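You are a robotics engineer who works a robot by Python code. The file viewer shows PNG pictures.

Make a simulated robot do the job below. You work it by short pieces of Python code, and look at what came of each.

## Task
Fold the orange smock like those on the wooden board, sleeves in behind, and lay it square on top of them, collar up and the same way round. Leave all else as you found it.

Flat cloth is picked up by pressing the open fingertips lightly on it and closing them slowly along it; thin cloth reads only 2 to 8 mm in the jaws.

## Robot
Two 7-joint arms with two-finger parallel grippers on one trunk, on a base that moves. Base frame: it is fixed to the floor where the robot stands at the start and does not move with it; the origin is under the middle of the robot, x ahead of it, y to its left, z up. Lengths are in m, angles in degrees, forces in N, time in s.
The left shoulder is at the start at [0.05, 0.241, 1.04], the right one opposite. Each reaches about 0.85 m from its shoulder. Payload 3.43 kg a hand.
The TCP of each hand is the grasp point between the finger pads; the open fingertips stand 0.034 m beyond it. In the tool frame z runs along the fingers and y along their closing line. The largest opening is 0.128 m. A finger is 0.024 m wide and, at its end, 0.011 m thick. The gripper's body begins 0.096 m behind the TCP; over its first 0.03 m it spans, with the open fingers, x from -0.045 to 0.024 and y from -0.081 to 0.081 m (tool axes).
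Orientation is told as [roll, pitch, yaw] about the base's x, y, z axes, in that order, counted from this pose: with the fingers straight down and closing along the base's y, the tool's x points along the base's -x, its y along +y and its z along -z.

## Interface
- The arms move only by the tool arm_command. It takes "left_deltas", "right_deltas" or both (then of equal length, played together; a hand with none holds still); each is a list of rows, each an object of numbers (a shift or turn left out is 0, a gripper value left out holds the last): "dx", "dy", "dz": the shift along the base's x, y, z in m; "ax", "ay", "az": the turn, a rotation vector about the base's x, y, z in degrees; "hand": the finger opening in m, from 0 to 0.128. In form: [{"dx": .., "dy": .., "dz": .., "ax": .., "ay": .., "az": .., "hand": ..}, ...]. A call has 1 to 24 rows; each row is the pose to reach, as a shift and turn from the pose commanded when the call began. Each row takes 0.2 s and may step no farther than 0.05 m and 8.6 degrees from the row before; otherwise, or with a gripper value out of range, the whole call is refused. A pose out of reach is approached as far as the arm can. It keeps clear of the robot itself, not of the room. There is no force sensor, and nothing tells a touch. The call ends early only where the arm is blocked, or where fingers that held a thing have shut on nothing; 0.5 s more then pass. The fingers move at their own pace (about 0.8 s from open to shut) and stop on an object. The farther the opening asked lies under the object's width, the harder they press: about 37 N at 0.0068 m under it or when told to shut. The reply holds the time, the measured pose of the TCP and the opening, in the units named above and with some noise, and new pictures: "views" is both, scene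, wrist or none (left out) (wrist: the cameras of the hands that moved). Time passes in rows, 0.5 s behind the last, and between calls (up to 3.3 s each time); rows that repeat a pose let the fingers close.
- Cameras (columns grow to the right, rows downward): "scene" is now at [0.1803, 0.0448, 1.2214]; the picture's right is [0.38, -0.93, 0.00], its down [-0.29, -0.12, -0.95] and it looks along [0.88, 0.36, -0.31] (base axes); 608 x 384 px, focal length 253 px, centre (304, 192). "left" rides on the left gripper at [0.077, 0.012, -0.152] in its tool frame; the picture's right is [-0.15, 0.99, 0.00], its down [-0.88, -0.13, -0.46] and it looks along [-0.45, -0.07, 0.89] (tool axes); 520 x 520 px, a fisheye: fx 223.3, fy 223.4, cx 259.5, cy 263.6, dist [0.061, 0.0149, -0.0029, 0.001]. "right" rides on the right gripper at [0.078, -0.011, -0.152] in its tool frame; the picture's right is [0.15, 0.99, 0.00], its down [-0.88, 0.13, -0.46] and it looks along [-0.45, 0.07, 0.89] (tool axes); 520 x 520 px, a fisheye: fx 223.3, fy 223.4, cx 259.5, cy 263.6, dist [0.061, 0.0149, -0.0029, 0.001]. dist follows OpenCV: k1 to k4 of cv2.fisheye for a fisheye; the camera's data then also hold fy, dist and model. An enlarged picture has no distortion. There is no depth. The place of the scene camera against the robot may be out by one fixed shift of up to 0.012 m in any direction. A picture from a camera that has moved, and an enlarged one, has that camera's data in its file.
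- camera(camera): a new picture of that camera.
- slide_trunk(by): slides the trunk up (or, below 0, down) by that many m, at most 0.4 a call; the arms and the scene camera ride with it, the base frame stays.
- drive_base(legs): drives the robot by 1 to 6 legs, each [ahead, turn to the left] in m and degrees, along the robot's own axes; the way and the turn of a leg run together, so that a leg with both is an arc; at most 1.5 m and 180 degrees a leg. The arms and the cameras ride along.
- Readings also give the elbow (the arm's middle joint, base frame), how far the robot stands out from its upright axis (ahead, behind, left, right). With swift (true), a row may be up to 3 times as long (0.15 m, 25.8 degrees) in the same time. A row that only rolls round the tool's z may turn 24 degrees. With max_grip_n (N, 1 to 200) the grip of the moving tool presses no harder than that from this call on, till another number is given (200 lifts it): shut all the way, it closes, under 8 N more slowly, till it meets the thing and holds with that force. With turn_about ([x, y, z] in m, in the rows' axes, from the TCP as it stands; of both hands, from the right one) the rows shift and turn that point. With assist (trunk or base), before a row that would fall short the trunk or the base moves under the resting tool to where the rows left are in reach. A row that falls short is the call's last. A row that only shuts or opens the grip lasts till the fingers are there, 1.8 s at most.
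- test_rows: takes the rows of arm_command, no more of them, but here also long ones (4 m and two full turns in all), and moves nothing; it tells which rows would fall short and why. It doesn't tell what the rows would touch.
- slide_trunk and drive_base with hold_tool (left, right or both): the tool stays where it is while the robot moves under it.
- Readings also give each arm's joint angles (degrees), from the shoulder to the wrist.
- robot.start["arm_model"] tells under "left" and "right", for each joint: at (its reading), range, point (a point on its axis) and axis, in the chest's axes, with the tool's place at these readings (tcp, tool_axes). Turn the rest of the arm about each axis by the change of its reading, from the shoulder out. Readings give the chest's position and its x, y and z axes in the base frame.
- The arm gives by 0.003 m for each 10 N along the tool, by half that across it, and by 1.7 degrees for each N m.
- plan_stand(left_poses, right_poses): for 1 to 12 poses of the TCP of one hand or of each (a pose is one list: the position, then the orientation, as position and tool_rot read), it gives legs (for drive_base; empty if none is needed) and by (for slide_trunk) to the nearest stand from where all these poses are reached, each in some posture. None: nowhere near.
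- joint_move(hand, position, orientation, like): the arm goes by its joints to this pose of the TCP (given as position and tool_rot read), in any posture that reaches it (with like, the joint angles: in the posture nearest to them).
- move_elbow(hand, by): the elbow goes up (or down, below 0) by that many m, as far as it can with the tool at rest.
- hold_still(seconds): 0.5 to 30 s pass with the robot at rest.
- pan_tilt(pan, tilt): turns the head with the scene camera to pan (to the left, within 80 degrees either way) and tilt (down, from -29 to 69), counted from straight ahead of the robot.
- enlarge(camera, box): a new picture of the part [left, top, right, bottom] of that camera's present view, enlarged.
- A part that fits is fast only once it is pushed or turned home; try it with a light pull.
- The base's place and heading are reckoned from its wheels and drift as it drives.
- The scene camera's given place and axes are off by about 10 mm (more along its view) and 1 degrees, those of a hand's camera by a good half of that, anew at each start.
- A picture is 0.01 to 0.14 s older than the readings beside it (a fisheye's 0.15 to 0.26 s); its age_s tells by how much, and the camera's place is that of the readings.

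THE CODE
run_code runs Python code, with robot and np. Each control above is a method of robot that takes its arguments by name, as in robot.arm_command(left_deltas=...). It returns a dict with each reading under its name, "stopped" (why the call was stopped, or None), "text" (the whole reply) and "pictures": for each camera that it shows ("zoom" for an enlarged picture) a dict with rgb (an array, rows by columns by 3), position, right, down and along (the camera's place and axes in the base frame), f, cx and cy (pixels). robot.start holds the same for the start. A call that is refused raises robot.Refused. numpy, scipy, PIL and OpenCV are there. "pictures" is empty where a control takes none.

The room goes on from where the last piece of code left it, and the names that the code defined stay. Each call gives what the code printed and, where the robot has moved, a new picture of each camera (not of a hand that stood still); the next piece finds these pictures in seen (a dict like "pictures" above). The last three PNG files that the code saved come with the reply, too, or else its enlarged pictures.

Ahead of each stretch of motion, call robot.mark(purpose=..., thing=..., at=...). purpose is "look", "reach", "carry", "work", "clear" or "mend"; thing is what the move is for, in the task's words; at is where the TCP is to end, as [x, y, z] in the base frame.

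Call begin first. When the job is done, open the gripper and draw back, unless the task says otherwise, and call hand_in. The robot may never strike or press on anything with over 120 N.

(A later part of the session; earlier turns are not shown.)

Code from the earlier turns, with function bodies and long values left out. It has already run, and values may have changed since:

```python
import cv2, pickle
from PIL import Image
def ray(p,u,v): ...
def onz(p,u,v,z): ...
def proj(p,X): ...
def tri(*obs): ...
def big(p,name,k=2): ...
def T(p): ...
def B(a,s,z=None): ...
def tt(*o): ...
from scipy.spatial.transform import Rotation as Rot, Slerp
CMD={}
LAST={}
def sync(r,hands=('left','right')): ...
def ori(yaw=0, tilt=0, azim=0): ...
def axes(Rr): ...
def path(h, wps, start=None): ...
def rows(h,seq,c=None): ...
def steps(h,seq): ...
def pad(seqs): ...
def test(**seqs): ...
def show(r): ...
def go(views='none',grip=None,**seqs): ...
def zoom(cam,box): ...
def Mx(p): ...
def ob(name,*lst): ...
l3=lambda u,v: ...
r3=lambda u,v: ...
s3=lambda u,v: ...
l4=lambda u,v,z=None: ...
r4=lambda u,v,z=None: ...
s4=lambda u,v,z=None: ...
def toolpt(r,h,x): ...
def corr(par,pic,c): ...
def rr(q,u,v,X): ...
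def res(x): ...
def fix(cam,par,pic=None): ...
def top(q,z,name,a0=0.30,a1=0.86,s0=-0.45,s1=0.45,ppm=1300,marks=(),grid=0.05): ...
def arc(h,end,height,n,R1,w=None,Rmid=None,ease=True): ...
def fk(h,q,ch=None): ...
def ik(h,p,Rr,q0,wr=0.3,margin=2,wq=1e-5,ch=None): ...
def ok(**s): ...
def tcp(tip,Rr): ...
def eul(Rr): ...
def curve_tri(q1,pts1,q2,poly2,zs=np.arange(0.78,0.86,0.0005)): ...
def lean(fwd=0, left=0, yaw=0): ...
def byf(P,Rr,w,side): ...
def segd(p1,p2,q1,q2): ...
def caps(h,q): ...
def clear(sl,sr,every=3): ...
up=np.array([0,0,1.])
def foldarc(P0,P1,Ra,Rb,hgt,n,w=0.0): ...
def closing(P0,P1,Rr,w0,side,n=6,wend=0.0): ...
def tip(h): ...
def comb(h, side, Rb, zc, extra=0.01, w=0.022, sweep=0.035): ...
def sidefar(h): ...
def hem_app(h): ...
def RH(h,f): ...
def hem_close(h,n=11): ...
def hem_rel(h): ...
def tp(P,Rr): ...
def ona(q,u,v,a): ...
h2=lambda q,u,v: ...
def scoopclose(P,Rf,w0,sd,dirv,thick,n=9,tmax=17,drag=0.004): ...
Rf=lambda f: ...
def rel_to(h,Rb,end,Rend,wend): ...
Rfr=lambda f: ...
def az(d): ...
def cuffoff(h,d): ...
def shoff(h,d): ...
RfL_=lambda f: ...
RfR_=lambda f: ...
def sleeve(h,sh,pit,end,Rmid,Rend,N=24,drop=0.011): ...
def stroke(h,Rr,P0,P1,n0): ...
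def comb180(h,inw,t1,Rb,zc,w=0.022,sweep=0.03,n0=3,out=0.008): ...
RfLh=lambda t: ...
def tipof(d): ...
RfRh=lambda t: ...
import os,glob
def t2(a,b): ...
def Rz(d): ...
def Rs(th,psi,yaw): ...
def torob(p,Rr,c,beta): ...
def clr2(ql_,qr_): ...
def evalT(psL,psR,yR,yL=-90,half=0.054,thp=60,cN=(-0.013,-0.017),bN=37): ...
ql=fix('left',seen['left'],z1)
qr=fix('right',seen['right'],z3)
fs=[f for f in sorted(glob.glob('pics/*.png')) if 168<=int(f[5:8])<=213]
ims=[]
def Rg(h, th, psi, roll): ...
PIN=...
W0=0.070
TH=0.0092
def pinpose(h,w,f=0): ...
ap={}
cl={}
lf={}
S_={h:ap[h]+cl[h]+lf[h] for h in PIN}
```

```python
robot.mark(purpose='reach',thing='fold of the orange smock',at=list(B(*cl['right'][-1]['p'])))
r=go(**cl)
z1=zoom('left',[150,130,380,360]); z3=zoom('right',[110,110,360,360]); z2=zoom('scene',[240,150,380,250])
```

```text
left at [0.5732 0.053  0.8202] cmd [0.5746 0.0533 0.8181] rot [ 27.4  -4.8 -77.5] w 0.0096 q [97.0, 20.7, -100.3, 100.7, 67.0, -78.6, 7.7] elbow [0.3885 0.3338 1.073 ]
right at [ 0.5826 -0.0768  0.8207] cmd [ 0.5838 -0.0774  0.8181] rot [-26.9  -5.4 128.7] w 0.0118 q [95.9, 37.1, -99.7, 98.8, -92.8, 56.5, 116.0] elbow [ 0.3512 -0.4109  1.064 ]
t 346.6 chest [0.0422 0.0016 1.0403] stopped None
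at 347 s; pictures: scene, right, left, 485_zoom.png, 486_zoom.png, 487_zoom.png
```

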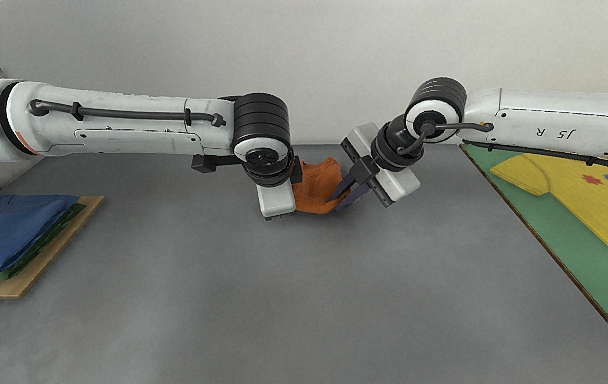

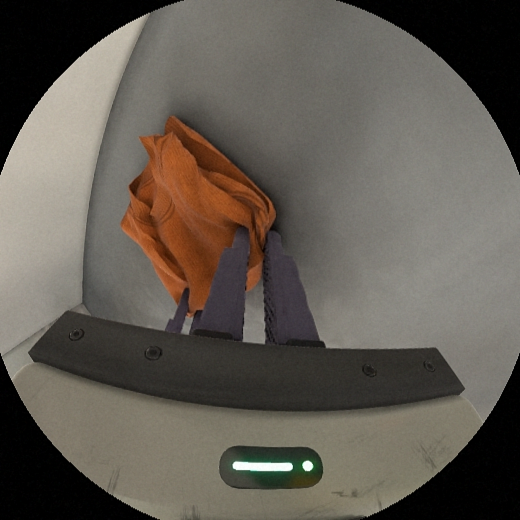

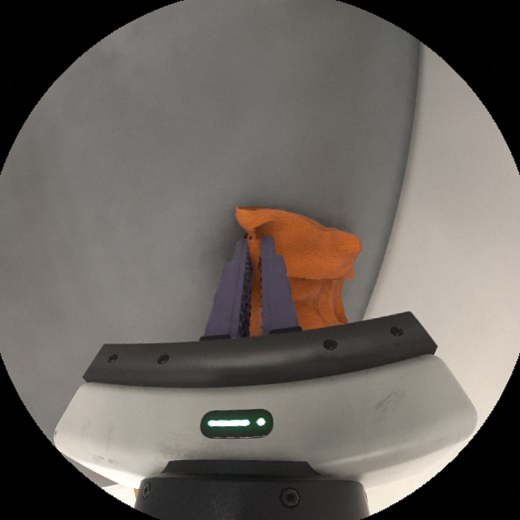

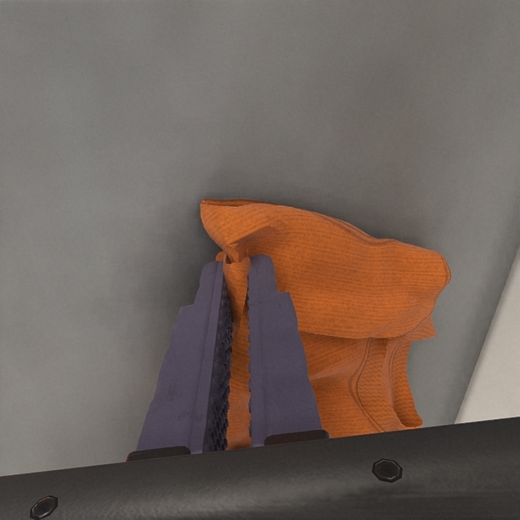

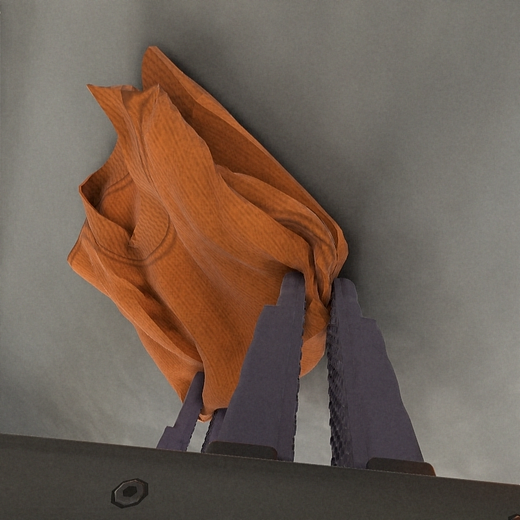

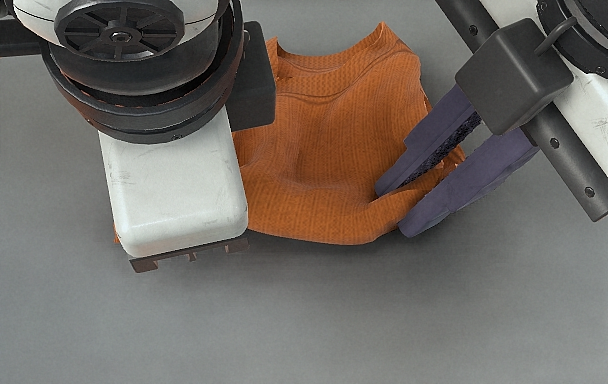

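```python
lf={}
for h in PIN:
    t0=tip(h); Rl=Rg(h,52,18 if h=='left' else 44,0); Rm=Slerp([0,1],Rot.concatenate([CMD[h]['R'],Rl]))(0.7)
    ds=-0.002 if h=='left' else 0.002
    lf[h]=path(h,[(8,tcp(t0+[0.018,ds*0.5,0.07],Rm),Rm,0),(8,tcp(t0+[0.045,ds,0.16],Rl),Rl,0),(6,tcp(t0+[0.035,ds,0.22],Rl),Rl,0)])
clear(lf['left'],lf['right'],6)
if ok(**lf):
    robot.mark(purpose='carry',thing='folded orange smock',at=list(B(*lf['right'][-1]['p'])))
    r=go(**lf)
    print(tip('left'),tip('right'))
```

```text
5 (np.float64(0.054), 'body', 'body') {'left': 0.0, 'right': 0.0} [ 102.1   15.4 -102.2  103.2   59.8  -87.    16.6] [  96.4   44.8  -97.3  107.3 -101.2   47.9  117.4]
11 (np.float64(0.053), 'body', 'body') {'left': 0.0, 'right': 0.0} [ 107.6   12.  -101.3  100.4   58.9  -91.9   16.2] [ 99.   47.3 -93.8 107.3 -99.8  44.9 113.7]
17 (np.float64(0.053), 'body', 'body') {'left': 0.0, 'right': 0.0} [113.2  10.8 -98.4  96.7  61.4 -94.9  11.6] [103.4  47.2 -89.7 104.7 -93.9  47.3 109.4]
21 (np.float64(0.053), 'body', 'body') {'left': 0.0, 'right': 0.0} [116.8  11.  -95.2  95.8  65.  -97.3   8.7] [107.3  46.9 -87.4 104.1 -89.7  51.7 108.9]
{'left': (np.float64(0.0121), np.float64(2.3)), 'right': (np.float64(0.0121), np.float64(2.3))} 22
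every row is in reach
left at [0.6    0.0447 1.0285] cmd [0.5997 0.0442 1.0289] rot [ 52.1  -0.3 -71.9] w 0.009 q [117.1, 11.1, -95.5, 96.0, 65.1, -96.9, 9.1] elbow [0.3684 0.2831 1.178 ]
right at [ 0.6097 -0.0818  1.0284] cmd [ 0.6099 -0.0821  1.0289] rot [-52.    0.  133.9] w 0.0115 q [107.9, 46.9, -88.2, 104.2, -89.6, 51.3, 109.2] elbow [ 0.3087 -0.4526  1.11  ]
t 351.5 chest [0.0432 0.0017 1.0395] stopped None
[0.62519524 0.05244462 1.00795704] [ 0.62913819 -0.06353231  1.00795704]
at 352 s; pictures: scene, right, left
```

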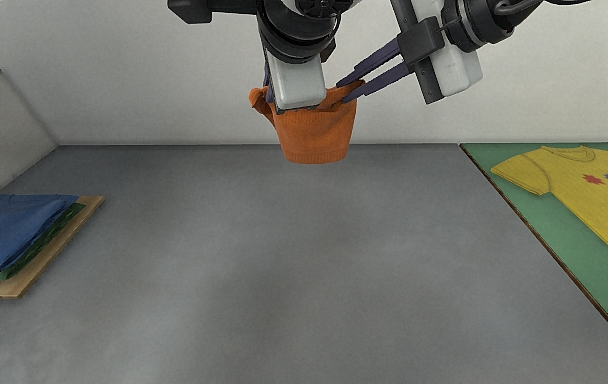

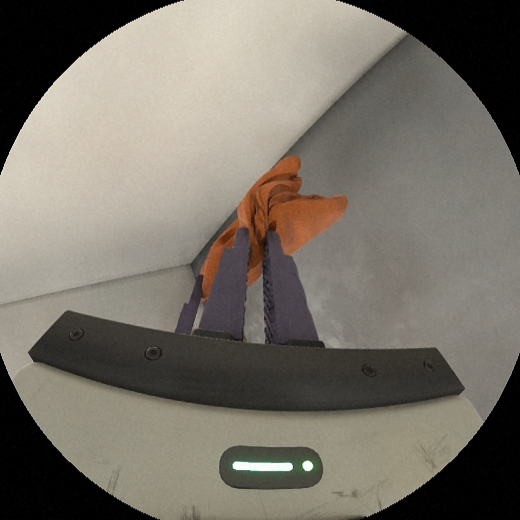

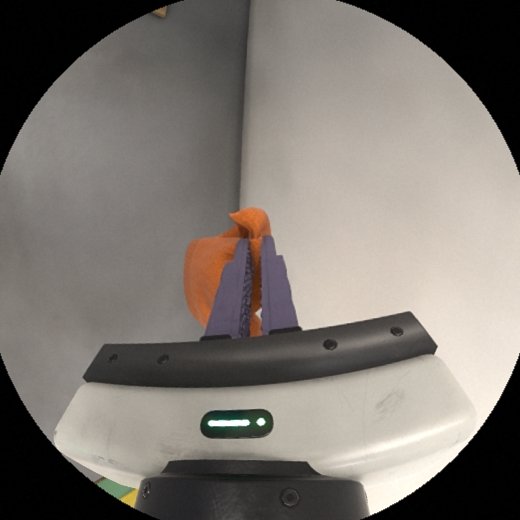

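```python
z1=zoom('left',[160,180,330,350]); z3=zoom('right',[185,135,365,315]); z2=zoom('scene',[230,65,390,175])
ql=fix('left',seen['left'],z1); qr=fix('right',seen['right'],z3); qs=fix('scene',seen['scene'],z2)
```

```text
at 353 s; pictures: 492_zoom.png, 493_zoom.png, 494_zoom.png
```

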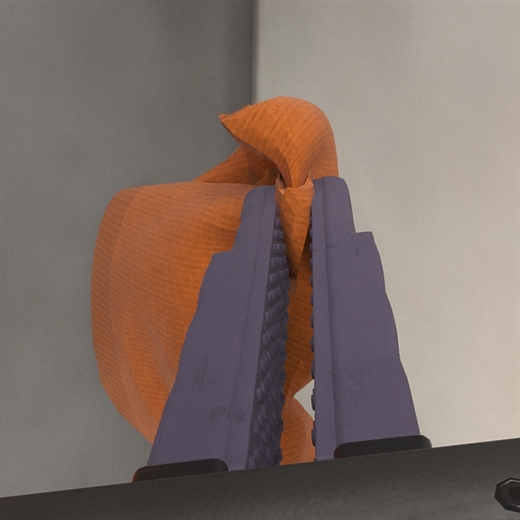

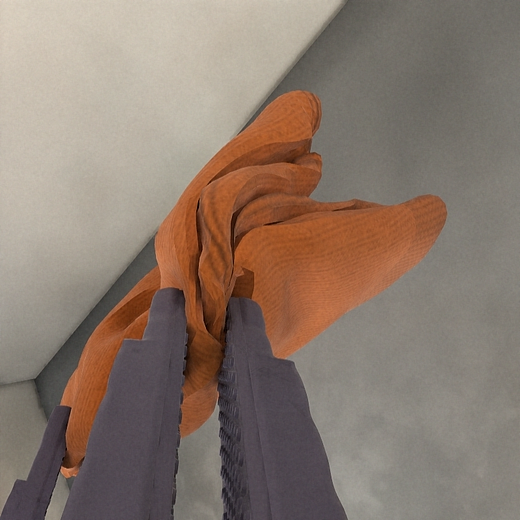

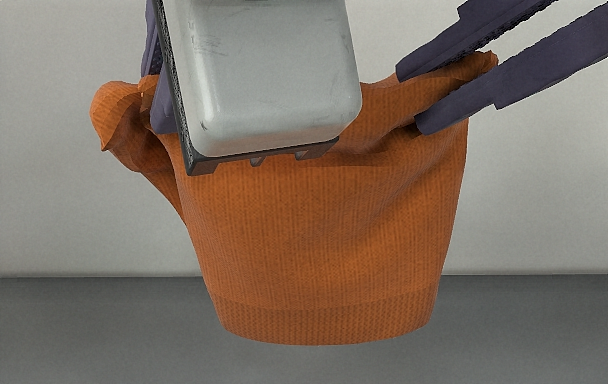

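```python
print('hem R',tt((qr,442,205),(qs,429,321)))
print('hem L',tt((ql,118,192),(qs,223,326)))
print('hem mid',tt((ql,92,300),(qs,310,345)))
print('bulge',tt((ql,221,116),(qs,103,150)))
def ons(q,u,v,s):
    o=T(q['position']); d=T(np.array(q['position'])+ray(q,u,v))-o; t=(s-o[1])/d[1]; return (o+t*d).round(4)
for s in (-0.06,-0.075,-0.09): print(s,'shoulder',ons(qr,315,97,s),'flap',ons(qr,320,160,s),'cuff',ons(qr,358,202,s+0.04),'top',ons(qr,160,240,s))
print(T(qr['position']),T(ql['position']),T(qs['position']))
```

```text
hem R (array([ 0.6633, -0.085 ,  0.8605]), array([0.001, 0.001]))
hem L (array([0.6547, 0.0391, 0.8635]), array([0.001, 0.001]))
hem mid (array([ 0.6362, -0.0137,  0.8645]), array([0.0023, 0.0023]))
bulge (array([0.5993, 0.0827, 0.9979]), array([0.0016, 0.0016]))
-0.06 shoulder [ 0.7429 -0.06    0.8808] flap [ 0.7041 -0.06    0.8987] cuff [ 0.7083 -0.02    0.8182] top [ 0.664  -0.06    1.0078]
-0.075 shoulder [ 0.7264 -0.075   0.9053] flap [ 0.6915 -0.075   0.9215] cuff [ 0.6981 -0.035   0.8425] top [ 0.6555 -0.075   1.0194]
-0.09 shoulder [ 0.7099 -0.09    0.9299] flap [ 0.679  -0.09    0.9442] cuff [ 0.6879 -0.05    0.8668] top [ 0.647 -0.09   1.031]
[ 0.5807 -0.2075  1.1222] [0.469  0.0853 1.1379] [ 2.181e-01 -9.000e-04  1.168e+00]
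at 353 s; pictures: none, as the robot has not moved
```

```python
robot.mark(purpose='carry',thing='folded orange smock',at=list(B(0.48,0.28,1.03)))
r=robot.drive_base(legs=[[-0.06,37]]); LAST['r']=r
print(r['text'])
```

```text
time: 354.9
left_position: [1.0646, 0.9299, 1.0286]
left_tool_rot: [52.3, -0.2, -55.1]
left_width: 0.009
left_joint angles: [117.1, 11.0, -95.5, 96.1, 64.9, -97.0, 9.1]
left_elbow: [0.774, 1.091, 1.178]
right_position: [1.1112, 0.8117, 1.0284]
right_tool_rot: [-52.2, -0.1, 150.7]
right_width: 0.0112
right_joint angles: [107.7, 47.2, -88.0, 104.4, -89.7, 51.1, 109.3]
right_elbow: [0.93, 0.369, 1.109]
trunk travel left (down, up): [-0.211, 0.19]
robot x, y, heading: [0.5453, 0.7275, 17.1]
stands out: [0.6, 0.28, 0.33, 0.52]
chest position: [0.5447, 0.7272, 1.0396]
chest axes: [[0.9566, 0.2914, -0.0001], [-0.2914, 0.9566, -0.0002], [0.0001, 0.0002, 1.0]]
head pan, tilt: [0.0, 42.0]
at 355 s; pictures: scene, right, left
```

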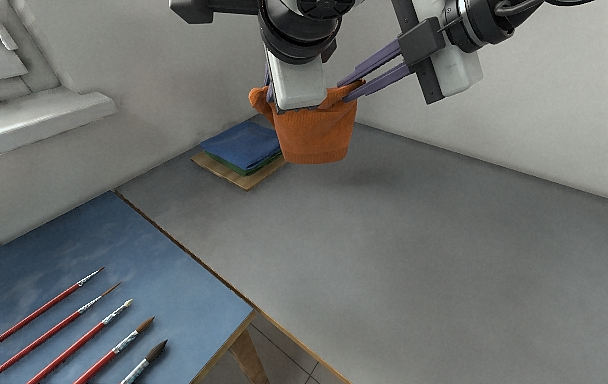

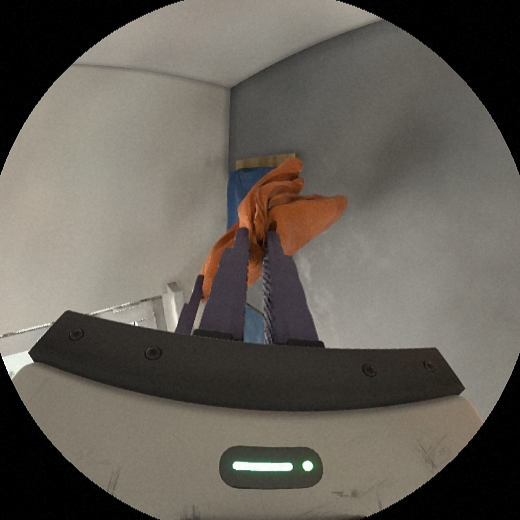

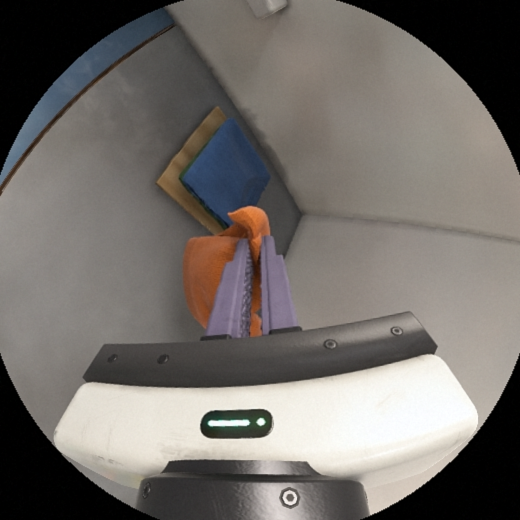

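```python
sync(r); CMD['left']['w']=0.0; CMD['right']['w']=0.0
cN=T(r['chest position'])[:2]; bN=np.degrees(np.arctan2(0.2914,0.9566))+19.6; print(cN,bN,tip('left'),tip('right'))
z1=zoom('left',[145,95,295,245]); z2=zoom('scene',[180,105,310,195]); z3=zoom('right',[205,130,325,250])
ql=fix('left',seen['left'],z1); qs=fix('scene',seen['scene'],z2); qr=fix('right',seen['right'],z3)
b=top(ql,0.828,'b.png',0.35,0.66,0.40,0.70,1700); a=top(qs,0.828,'c.png',0.35,0.66,0.40,0.70,1700); c=top(qr,0.828,'c.png',0.35,0.66,0.40,0.70,1700)
Image.fromarray(np.hstack([b,a,c])).save('a.png'); Image.fromarray(z1['rgb']).save('b.png'); Image.fromarray(z2['rgb']).save('c.png')
```

```text
[-0.0108 -0.0152] 36.541812223518356 [0.42668093 0.37195886 1.00780821] [0.49899066 0.28088732 1.00756119]
at 356 s; pictures: a.png, b.png, c.png
```

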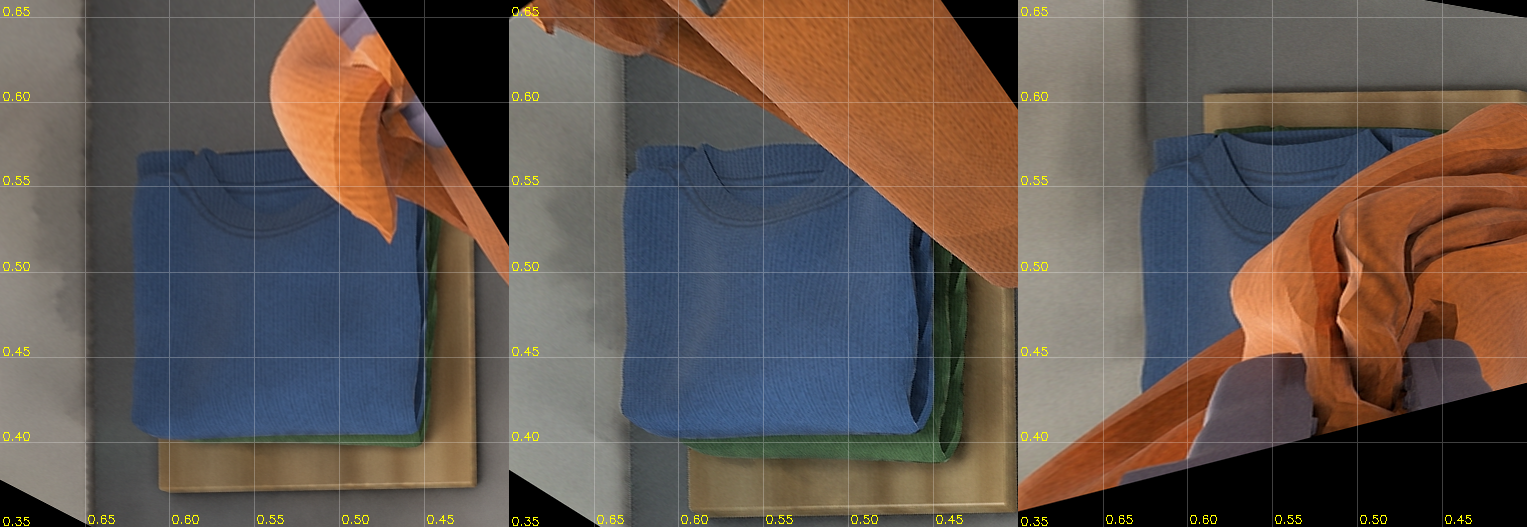

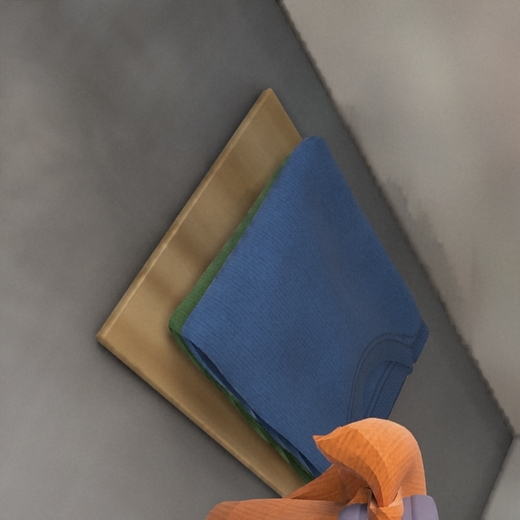

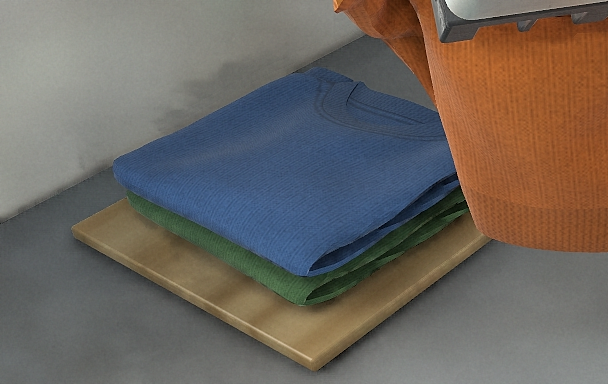

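```python
for n,a,b in [('near right',(186,337),(308,274)),('near left',(312,139),(115,168)),('collar tip',(411,372),(361,83)),('far left',(428,329),(318,68)),('board nr',(98,337),(313,363)),('board nl',(270,89),(73,229))]:
    print(n,tt((ql,)+a,(qs,)+b))
def clearN(sl,sr,every=3):
    f=lambda s:[dict(zip(('p','R'),torob(d['p'],d['R'],cN,bN)),w=d['w']) for d in s]
    clear(f(sl),f(sr),every)
HALF=0.058
def pair(a,s,z,th,yaw=0,pl=20,pr=48,half=HALF):
    o={}
    for h,sg,ps in (('left',1,pl),('right',-1,pr)):
        Rr=Rg(h,th,ps+yaw,0); P=np.array([a,s,z])+Rz(yaw).apply([0.002*(sg<0),sg*half,0]); o[h]=(tcp(P,Rr),Rr,0.0)
    return o
def pairpath(wps,start=None):
    return {h:path(h,[(n,)+o[h] for n,o in wps],start=None if start is None else start[h][-1]) for h in ('left','right')}
car=pairpath([(7,pair(0.515,0.435,1.012,53,18,19,46)),(9,pair(0.556,0.551,1.002,55,0))])
wps=[(3,pair(0.556,0.551,0.976,55))]
for ph,rad in [(25,0.146),(45,0.143),(65,0.141),(82,0.141)]:
    wps.append((4,pair(0.576-rad*np.sin(np.radians(ph)),0.551-0.010*ph/82,0.826+rad*np.cos(np.radians(ph)),55)))
lay=pairpath(wps,car)
S_={h:car[h]+lay[h] for h in car}
clearN(S_['left'],S_['right'],3); ok(**S_)
print(tipof(S_['left'][-1]),tipof(S_['right'][-1]))
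```

```text
near right (array([0.4068, 0.4541, 0.8318]), array([0.0012, 0.0012]))
near left (array([0.4   , 0.6003, 0.8429]), array([0.0013, 0.0013]))
collar tip (array([0.5625, 0.57  , 0.8373]), array([0.0009, 0.0009]))
far left (array([0.5625, 0.6126, 0.834 ]), array([0.0009, 0.0009]))
board nr (array([0.3825, 0.4322, 0.7997]), array([0.0009, 0.0009]))
board nl (array([0.3813, 0.6368, 0.7966]), array([0.0009, 0.0009]))
2 (np.float64(0.053), 'body', 'body') {'left': 0.0, 'right': 0.0} [115.   17.8 -96.9  92.1  61.4 -84.8  -4.2] [108.6  38.  -90.2  97.4 -98.   51.7 120.6]
5 (np.float64(0.055), 'body', 'body') {'left': 0.0, 'right': 0.0} [112.4  22.6 -97.   85.5  61.1 -72.7 -18.3] [ 109.    28.8  -92.1   89.2 -104.6   53.2  130.2]
8 (np.float64(0.056), 'body', 'body') {'left': 0.0, 'right': 0.0} [109.5  24.9 -96.1  76.8  63.8 -62.3 -32.6] [ 108.9   19.6  -93.6   79.7 -108.9   54.5  136.6]
11 (np.float64(0.057), 'body', 'body') {'left': 0.0, 'right': 0.0} [106.   24.9 -93.8  65.7  69.7 -53.8 -49.1] [ 108.2   10.2  -94.9   68.4 -111.7   55.3  140.5]
14 (np.float64(0.059), 'body', 'body') {'left': 0.0, 'right': 0.0} [101.8  22.6 -88.9  51.6  78.7 -48.4 -70.2] [ 106.9   -0.2  -96.1   54.2 -113.3   55.7  142.4]
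17 (np.float64(0.058), 'body', 'body') {'left': 0.0, 'right': 0.0} [ 98.9  22.1 -87.6  47.9  81.3 -45.7 -76.7] [ 104.8   -3.5  -97.6   50.3 -115.3   54.6  144.8]
20 (np.float64(0.058), 'body', 'body') {'left': 0.0, 'right': 0.0} [ 98.   26.9 -88.9  55.8  78.4 -44.5 -71.9] [ 104.3   -2.8  -98.9   55.2 -118.1   55.3  150.1]
23 (np.float64(0.059), 'body', 'body') {'left': 0.0, 'right': 0.0} [ 97.4  35.4 -90.2  68.9  73.8 -44.1 -65. ] [ 104.6   -2.7 -100.1   62.8 -121.8   58.3  158.5]
26 (np.float64(0.058), 'body', 'body') {'left': 0.0, 'right': 0.0} [ 95.6  41.7 -91.2  78.   69.4 -42.6 -60. ] [ 103.5   -3.5 -101.6   68.1 -125.7   60.3  165.6]
29 (np.float64(0.058), 'body', 'body') {'left': 0.0, 'right': 0.0} [ 92.8  46.1 -92.2  84.   64.5 -40.3 -55.8] [  99.4   -4.1 -100.7   71.4 -131.9   63.1  170. ]
32 (np.float64(0.058), 'body', 'body') {'left': 0.0, 'right': 0.0} [ 89.6  48.4 -92.9  87.   59.7 -37.8 -52.3] [  91.8   -4.1  -96.1   73.  -140.6   66.8  170. ]
34 (np.float64(0.059), 'body', 'body') {'left': 0.0, 'right': 0.0} [ 87.4  49.1 -93.2  87.8  56.6 -36.1 -50.1] [  87.8   -4.2  -94.6   73.3 -144.9   67.8  170. ]
{'left': (np.float64(0.0218), np.float64(2.5)), 'right': (np.float64(0.016), np.float64(2.3))} 35
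every row is in reach
[0.4363722  0.599      0.84562341] [0.4383722  0.483      0.84562341]
at 356 s; pictures: scene
```

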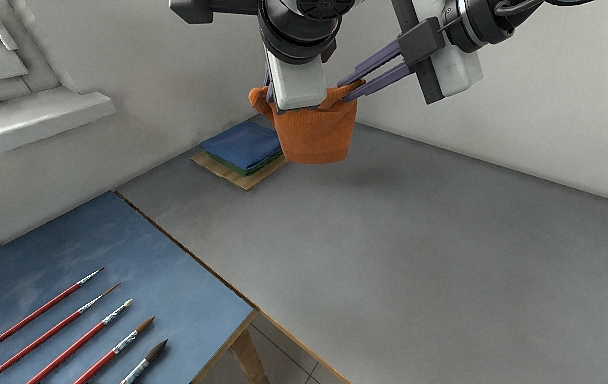

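```python
q0=fix('scene',seen['scene']); 
for s in (0.62,0.65,0.70): print('sill',s,ons(q0,113,99,s),ons(q0,116,112,s),ons(q0,98,92,s))
car=pairpath([(8,pair(0.513,0.435,1.014,53,18,19,46)),(11,pair(0.552,0.547,1.004,55,0))])
clearN(car['left'],car['right'],5)
if ok(**car):
    robot.mark(purpose='carry',thing='folded orange smock',at=list(B(*car['right'][-1]['p'])))
    r=go(**car)
```

```text
sill 0.62 [0.2778 0.62   0.9885] [0.2723 0.62   0.9665] [0.2622 0.62   1.0056]
sill 0.65 [0.2861 0.65   0.9784] [0.2802 0.65   0.9552] [0.2695 0.65   0.9965]
sill 0.7 [0.2998 0.7    0.9616] [0.2934 0.7    0.9363] [0.2818 0.7    0.9812]
4 (np.float64(0.054), 'body', 'body') {'left': 0.0, 'right': 0.0} [114.   20.5 -97.   89.4  60.9 -79.2 -10.7] [ 108.9   33.6  -90.9   93.7 -101.2   52.5  125.3]
9 (np.float64(0.056), 'body', 'body') {'left': 0.0, 'right': 0.0} [110.   25.1 -96.1  78.4  63.5 -63.7 -30.9] [ 109.2   20.6  -93.2   81.1 -108.5   54.8  136.2]
14 (np.float64(0.058), 'body', 'body') {'left': 0.0, 'right': 0.0} [105.2  25.1 -92.7  63.4  71.5 -52.6 -53.6] [ 108.2    7.9  -95.1   65.9 -112.3   55.9  141.6]
18 (np.float64(0.058), 'body', 'body') {'left': 0.0, 'right': 0.0} [100.7  22.4 -86.8  48.7  81.4 -48.  -76.4] [ 106.8   -3.1  -96.4   50.9 -114.    56.4  143.7]
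{'left': (np.float64(0.0194), np.float64(2.2)), 'right': (np.float64(0.0143), np.float64(2.0))} 19
every row is in reach
left at [0.5256 0.5956 1.0228] cmd [0.5258 0.5955 1.0235] rot [ 55.2  -0.2 -69.7] w 0.009 q [101.2, 22.6, -88.3, 49.1, 82.0, -47.2, -75.4] elbow [0.0567 0.4608 1.097 ]
right at [0.5358 0.4679 1.0232] cmd [0.5354 0.4683 1.0235] rot [-54.8   0.3 138.3] w 0.0112 q [106.5, -3.0, -95.9, 50.9, -114.1, 56.7, 142.8] elbow [0.3897 0.0264 1.126 ]
t 360.7 chest [-0.0109 -0.0154  1.0399] stopped None
at 361 s; pictures: scene, right, left
```

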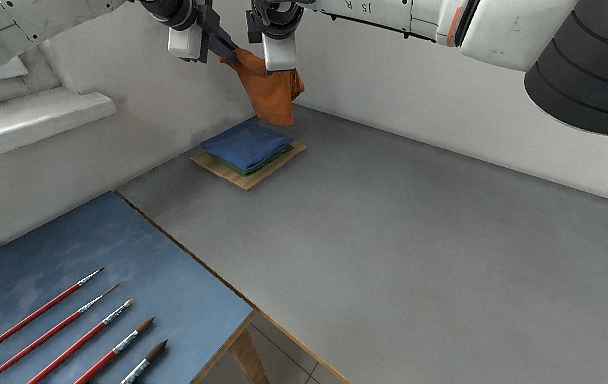

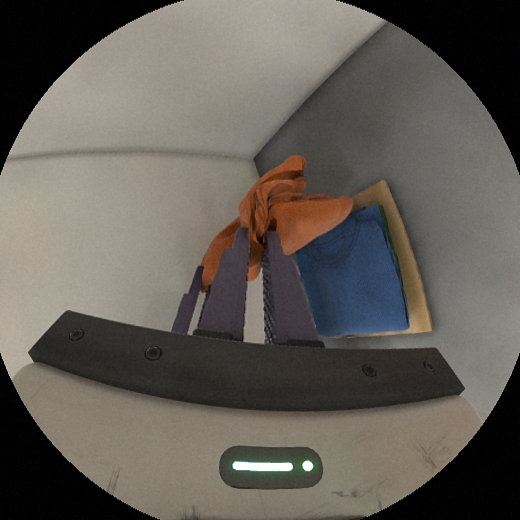

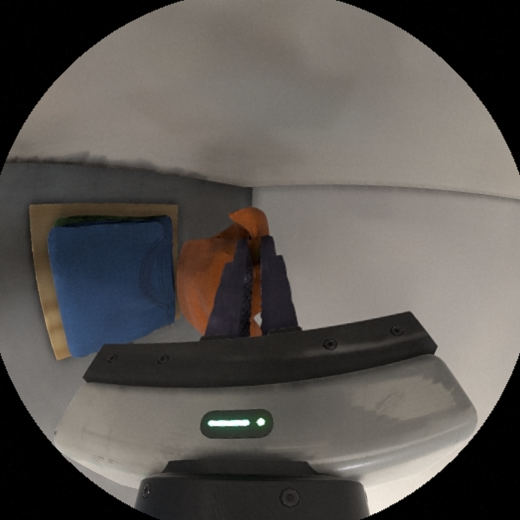

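```python
Lprev=dict(ql)
z1=zoom('left',[20,185,220,385]); z3=zoom('right',[255,150,455,350]); z2=zoom('scene',[180,40,330,200]); z4=zoom('scene',[0,50,150,170])
ql=fix('left',seen['left'],z1); qs=fix('scene',seen['scene'],z2); qr=fix('right',seen['right'],z3); q4=fix('scene',seen['scene'],z4)
b=top(ql,0.835,'b.png',0.35,0.68,0.40,0.70,1600); a=top(qs,0.835,'c.png',0.35,0.68,0.40,0.70,1600); c=top(qr,0.835,'c.png',0.35,0.68,0.40,0.70,1600)
Image.fromarray(np.hstack([b,a,c])).save('a.png'); Image.fromarray(np.hstack([z1['rgb'],z3['rgb']])).save('b.png')
h_=max(z2['rgb'].shape[0],z4['rgb'].shape[0]); padh=lambda x:np.pad(x,((0,h_-x.shape[0]),(0,0),(0,0)))
Image.fromarray(np.hstack([padh(z2['rgb']),padh(z4['rgb'])])).save('c.png'); print(z2['rgb'].shape,z4['rgb'].shape)
```

```text
(384, 608, 3) (384, 608, 3)
at 362 s; pictures: a.png, b.png, c.png
```

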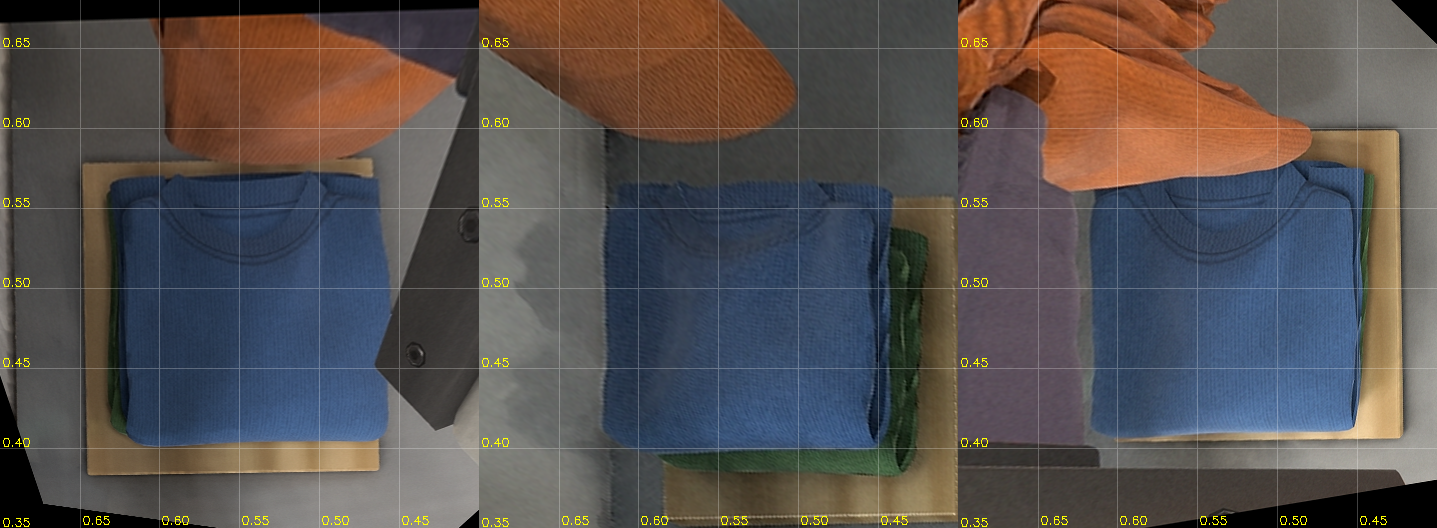

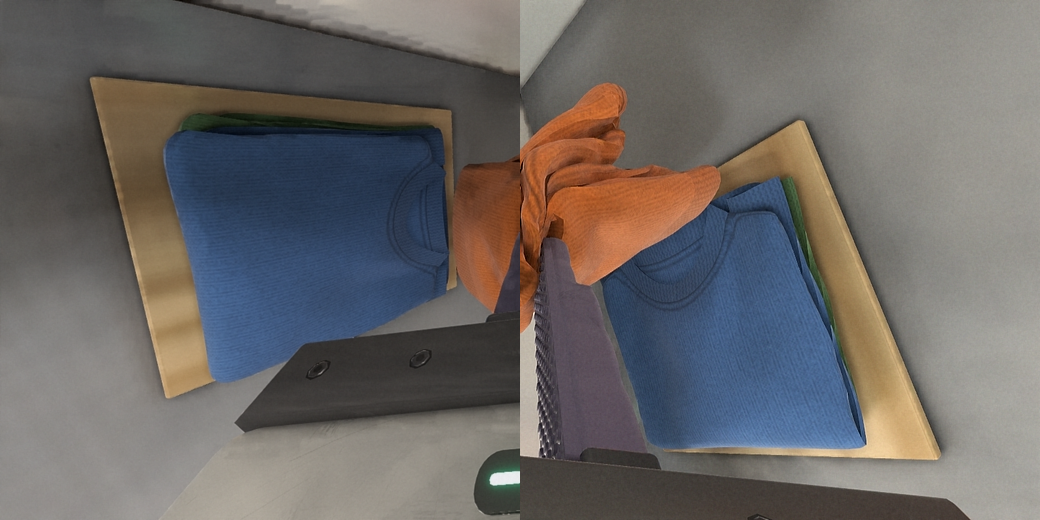

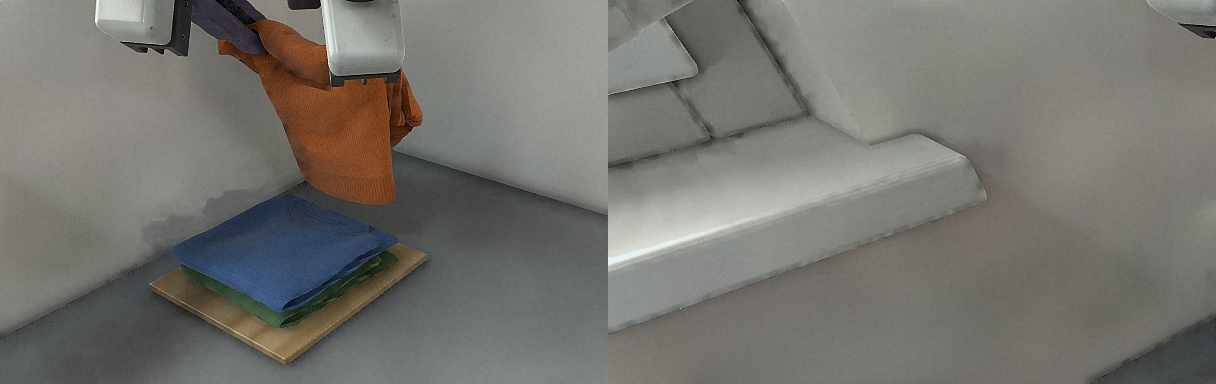

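```python
Pb=ons(q4,916-608,135,0.70); print('back top',Pb)
print('front top',T(onz(q4,967-608,157,Pb[2]-0.003)))
sf=T(onz(q4,967-608,157,Pb[2]-0.003))[1]; print('front bottom',ons(q4,987-608,198,sf))
print('hem R',tt((qr,199,178),(qs,395,201)),'hem L',tt((ql,460,166),(qs,305,181)))
print('collar end',tt((qr,100,86),(qs,421,124)))
SILL=dict(a=Pb[0]+0.01,s=sf-0.005,z0=Pb[2]-0.035,z1=Pb[2]+0.005); print(SILL)
def room(seq,h='left'):
    out=[]
    for d in seq:
        M=axes(d['R']); pts=[(d['p']+M@np.array([0.088,0.012,-0.163]),0.032)]+[(d['p']+M@np.array([0.0,y,-0.125]),0.04) for y in(-0.07,0.07)]
        ds=min(np.linalg.norm([max(0,p[0]-SILL['a']),max(0,SILL['s']-p[1]),max(0,SILL['z0']-p[2],p[2]-SILL['z1'])])-r_ for p,r_ in pts)
        dw=min(0.70-p[1]-r_ for p,r_ in pts); dz=min(p[2]-r_ for p,r_ in pts)
        out.append((ds,dw,dz))
    out=np.array(out); print('sill, wall, lowest',out.min(0).round(3),out.argmin(0))
wps=[(3,pair(0.549,0.548,0.981,55,0,22,49))]
for ph,rad,pl,pr in [(22,0.146,26,52),(43,0.143,29,54),(63,0.141,30,55),(82,0.140,30,55)]:
    wps.append((4,pair(0.577-rad*np.sin(np.radians(ph)),0.548-0.009*ph/82,0.834+rad*np.cos(np.radians(ph)),55,0,pl,pr)))
lay=pairpath(wps); room(lay['left']); clearN(lay['left'],lay['right'],3); ok(**lay)
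print(tipof(lay['left'][-1]),tipof(lay['right'][-1]))
```

```text
back top [0.2789 0.7    0.9822]
front top [0.2847 0.6498 0.9792]
front bottom [0.284  0.6498 0.9545]
hem R (array([0.5829, 0.4651, 0.8636]), array([0.0002, 0.0002])) hem L (array([0.5779, 0.5963, 0.8495]), array([0.0006, 0.0006]))
collar end (array([0.6341, 0.4669, 0.9277]), array([0.0019, 0.0019]))
{'a': np.float64(0.2889), 's': np.float64(0.6448), 'z0': np.float64(0.9471999999999999), 'z1': np.float64(0.9872)}
sill, wall, lowest [0.016 0.035 0.847] [17  0 18]
2 (np.float64(0.055), 'body', 'body') {'left': 0.0, 'right': 0.0} [ 99.9  23.9 -90.3  52.8  78.2 -45.6 -69.5] [ 104.7   -2.   -97.1   53.8 -116.4   54.9  145.9]
5 (np.float64(0.054), 'body', 'body') {'left': 0.0, 'right': 0.0} [100.5  27.9 -92.4  61.4  71.8 -46.6 -58.9] [ 104.7   -0.   -97.5   59.5 -117.8   54.7  148.3]
8 (np.float64(0.05), 'wrist', 'body') {'left': 0.0, 'right': 0.0} [100.2  33.9 -93.9  72.4  64.7 -48.1 -48.7] [ 104.3    1.   -98.4   66.5 -121.    55.5  153.8]
11 (np.float64(0.047), 'wrist', 'body') {'left': 0.0, 'right': 0.0} [ 98.4  39.5 -94.9  82.   57.8 -48.9 -40.5] [ 102.8    1.1  -99.8   72.4 -125.6   56.3  160.3]
14 (np.float64(0.046), 'wrist', 'body') {'left': 0.0, 'right': 0.0} [ 95.5  43.2 -95.8  87.7  51.9 -48.2 -35. ] [ 100.4    0.6 -101.5   76.  -130.3   56.6  165.6]
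17 (np.float64(0.046), 'wrist', 'body') {'left': 0.0, 'right': 0.0} [ 92.2  45.1 -96.7  90.4  46.6 -46.4 -30.9] [  97.1   -0.  -102.9   77.5 -135.3   57.   169.8]
18 (np.float64(0.046), 'wrist', 'body') {'left': 0.0, 'right': 0.0} [ 90.9  45.4 -97.   90.8  44.8 -45.7 -29.6] [  94.8    0.  -102.1   77.6 -137.8   57.7  170. ]
{'left': (np.float64(0.0144), np.float64(1.0)), 'right': (np.float64(0.0144), np.float64(0.8))} 19
every row is in reach
[0.43836247 0.597      0.85348423] [0.44036247 0.481      0.85348423]
at 362 s; pictures: scene
```

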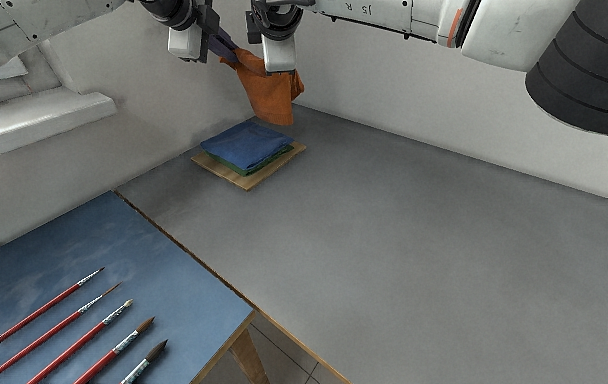

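```python
wps=[(3,pair(0.556,0.551,0.984,55,0,23,49))]
for ph,rad,pl,pr,hf in [(22,0.147,27,52,0.058),(43,0.143,30,55,0.057),(63,0.139,31,56,0.0555),(82,0.137,31,56,0.054)]:
    wps.append((4,pair(0.575-rad*np.sin(np.radians(ph)),0.551-0.012*ph/82,0.834+rad*np.cos(np.radians(ph)),55,0,pl,pr,hf)))
lay=pairpath(wps); room(lay['left']); clearN(lay['left'],lay['right'],6)
if ok(**lay):
    robot.mark(purpose='carry',thing='folded orange smock onto the stack',at=list(B(*lay['right'][-1]['p'])))
    r=go(left=lay['left'][:12],right=lay['right'][:12])
    z1=zoom('left',[100,170,320,390]); z3=zoom('right',[190,110,410,330]); z2=zoom('scene',[170,70,330,200])
```

```text
sill, wall, lowest [0.023 0.034 0.847] [17  0 18]
5 (np.float64(0.051), 'body', 'body') {'left': 0.0, 'right': 0.0} [100.5  27.4 -92.1  60.9  70.8 -47.2 -57.9] [ 104.6   -0.6  -97.3   58.4 -117.5   54.7  147.6]
11 (np.float64(0.044), 'wrist', 'body') {'left': 0.0, 'right': 0.0} [ 97.6  39.5 -93.7  82.5  56.2 -50.4 -39.2] [ 102.3    1.1  -99.3   72.1 -125.5   55.7  159. ]
17 (np.float64(0.04), 'wrist', 'body') {'left': 0.0, 'right': 0.0} [ 91.   44.6 -95.1  91.   45.  -48.5 -29.6] [  96.7   -0.  -102.7   76.6 -135.1   55.8  168.3]
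18 (np.float64(0.039), 'wrist', 'body') {'left': 0.0, 'right': 0.0} [ 89.7  44.8 -95.4  91.4  43.2 -47.9 -28.3] [  95.6   -0.2 -103.4   76.6 -136.6   55.5  169.5]
{'left': (np.float64(0.0141), np.float64(1.0)), 'right': (np.float64(0.0139), np.float64(0.8))} 19
every row is in reach
left at [0.4444 0.5865 0.9484] cmd [0.4455 0.5865 0.9486] rot [ 55.   -0.1 -60. ] w 0.009 q [99.7, 39.6, -97.0, 82.8, 57.5, -48.6, -38.2] elbow [-0.0238  0.5022  1.08  ]
right at [0.4554 0.4642 0.9482] cmd [0.4557 0.4644 0.9486] rot [-5.480e+01 -1.000e-01  1.454e+02] w 0.0112 q [103.1, 1.2, -100.4, 72.3, -124.6, 54.9, 159.4] elbow [0.4087 0.0119 1.107 ]
t 364.7 chest [-0.0108 -0.0154  1.0404] stopped None
at 365 s; pictures: scene, right, left, 513_zoom.png, 514_zoom.png, 515_zoom.png
```

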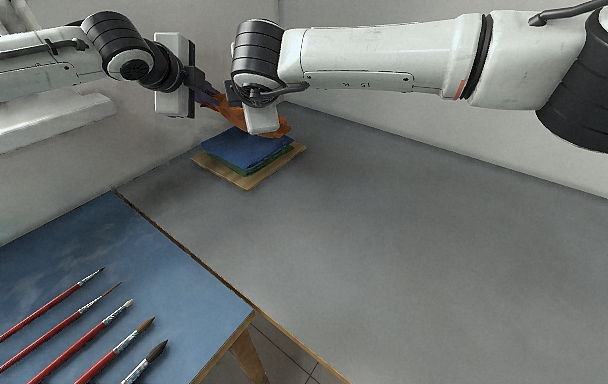

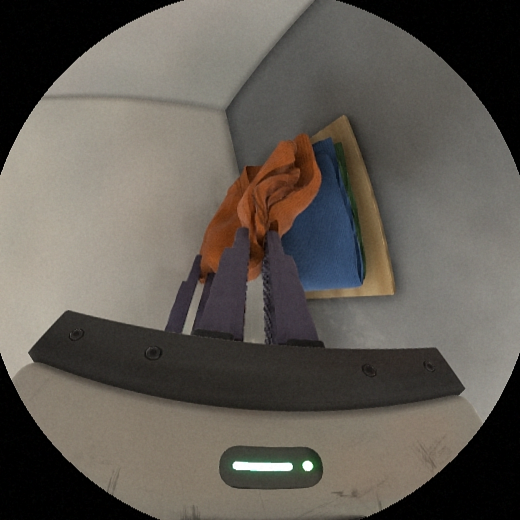

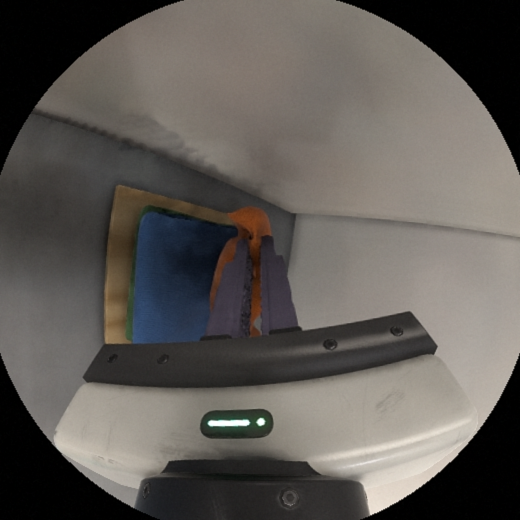

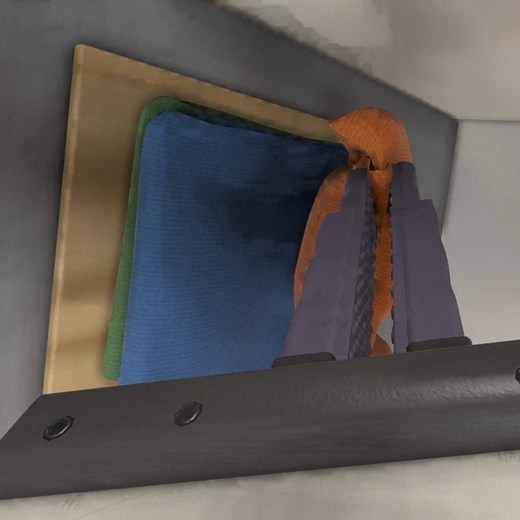

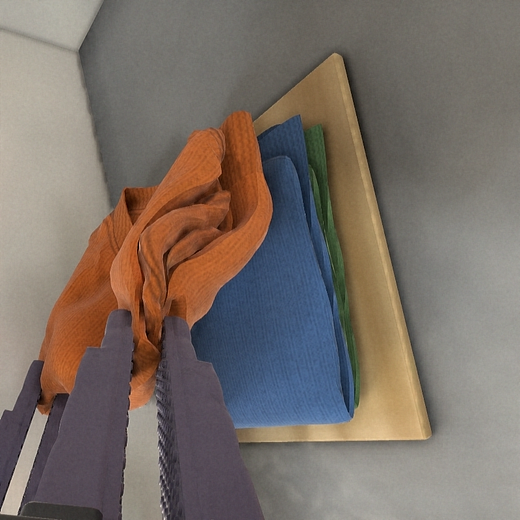

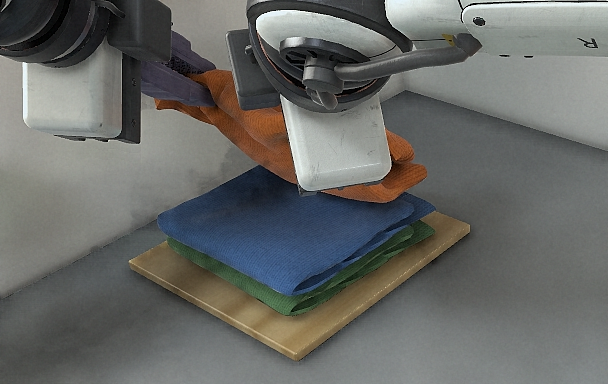

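```python
ql=fix('left',seen['left'],z1); qs=fix('scene',seen['scene'],z2); qr=fix('right',seen['right'],z3)
print('hem R',tt((qr,247,112),(qs,427,171)))
print('shoulder R',tt((qr,222,132),(qs,413,152)))
print('blue far R',tt((qr,300,115),(qs,436,209)))
print('blue near R',tt((qr,351,420),(qs,291,295)))
print('belly',tt((qr,271,215),(qs,378,203)))
for z in (0.85,0.86,0.87): print('collar tip L',T(onz(qr,124,189,z)),'left shoulder',T(onz(qr,90,237,z)))
print(tip('left'),tip('right'))
```

```text
hem R (array([0.5721, 0.4583, 0.859 ]), array([0.0017, 0.0017]))
shoulder R (array([0.5568, 0.4586, 0.882 ]), array([0.0026, 0.0026]))
blue far R (array([0.5728, 0.4506, 0.8247]), array([0.0014, 0.0014]))
blue near R (array([0.4077, 0.4575, 0.8276]), array([0.0012, 0.0012]))
belly (array([0.5229, 0.4684, 0.8465]), array([0.0038, 0.0038]))
collar tip L [0.5998 0.5834 0.85  ] left shoulder [0.5891 0.6483 0.85  ]
collar tip L [0.5917 0.5699 0.86  ] left shoulder [0.5817 0.6313 0.86  ]
collar tip L [0.5837 0.5564 0.87  ] left shoulder [0.5742 0.6144 0.87  ]
[0.46958599 0.60055295 0.92905037] [0.47160615 0.48727614 0.92905037]
at 365 s; pictures: none, as the robot has not moved
```

```python
rest={h:lay[h][12:] for h in lay}
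if ok(**rest):
    robot.mark(purpose='carry',thing='folded orange smock onto the stack',at=list(B(*lay['right'][-1]['p'])))
    r=go(**rest)
    z1=zoom('left',[140,160,360,380]); z3=zoom('right',[150,80,390,320]); z2=zoom('scene',[170,70,330,200])
    print(tip('left'),tip('right'))
```

```text
{'left': (np.float64(0.0127), np.float64(0.3)), 'right': (np.float64(0.0126), np.float64(0.3))} 7
every row is in reach
left at [0.4145 0.5783 0.8736] cmd [0.4155 0.5787 0.8726] rot [ 55.   -0.3 -59. ] w 0.009 q [93.4, 44.7, -99.7, 91.6, 44.6, -46.5, -26.3] elbow [-0.0484  0.5115  1.046 ]
right at [0.4245 0.4615 0.8733] cmd [0.4258 0.4619 0.8726] rot [-5.500e+01 -1.000e-01  1.462e+02] w 0.0112 q [94.2, 0.4, -100.6, 77.1, -137.6, 57.0, 167.5] elbow [0.4114 0.0192 1.055 ]
t 366.9 chest [-0.011  -0.0155  1.036 ] stopped None
[0.43933327 0.593      0.85306671] [0.44133327 0.485      0.85306671]
at 367 s; pictures: scene, right, left, 519_zoom.png, 520_zoom.png, 521_zoom.png
```

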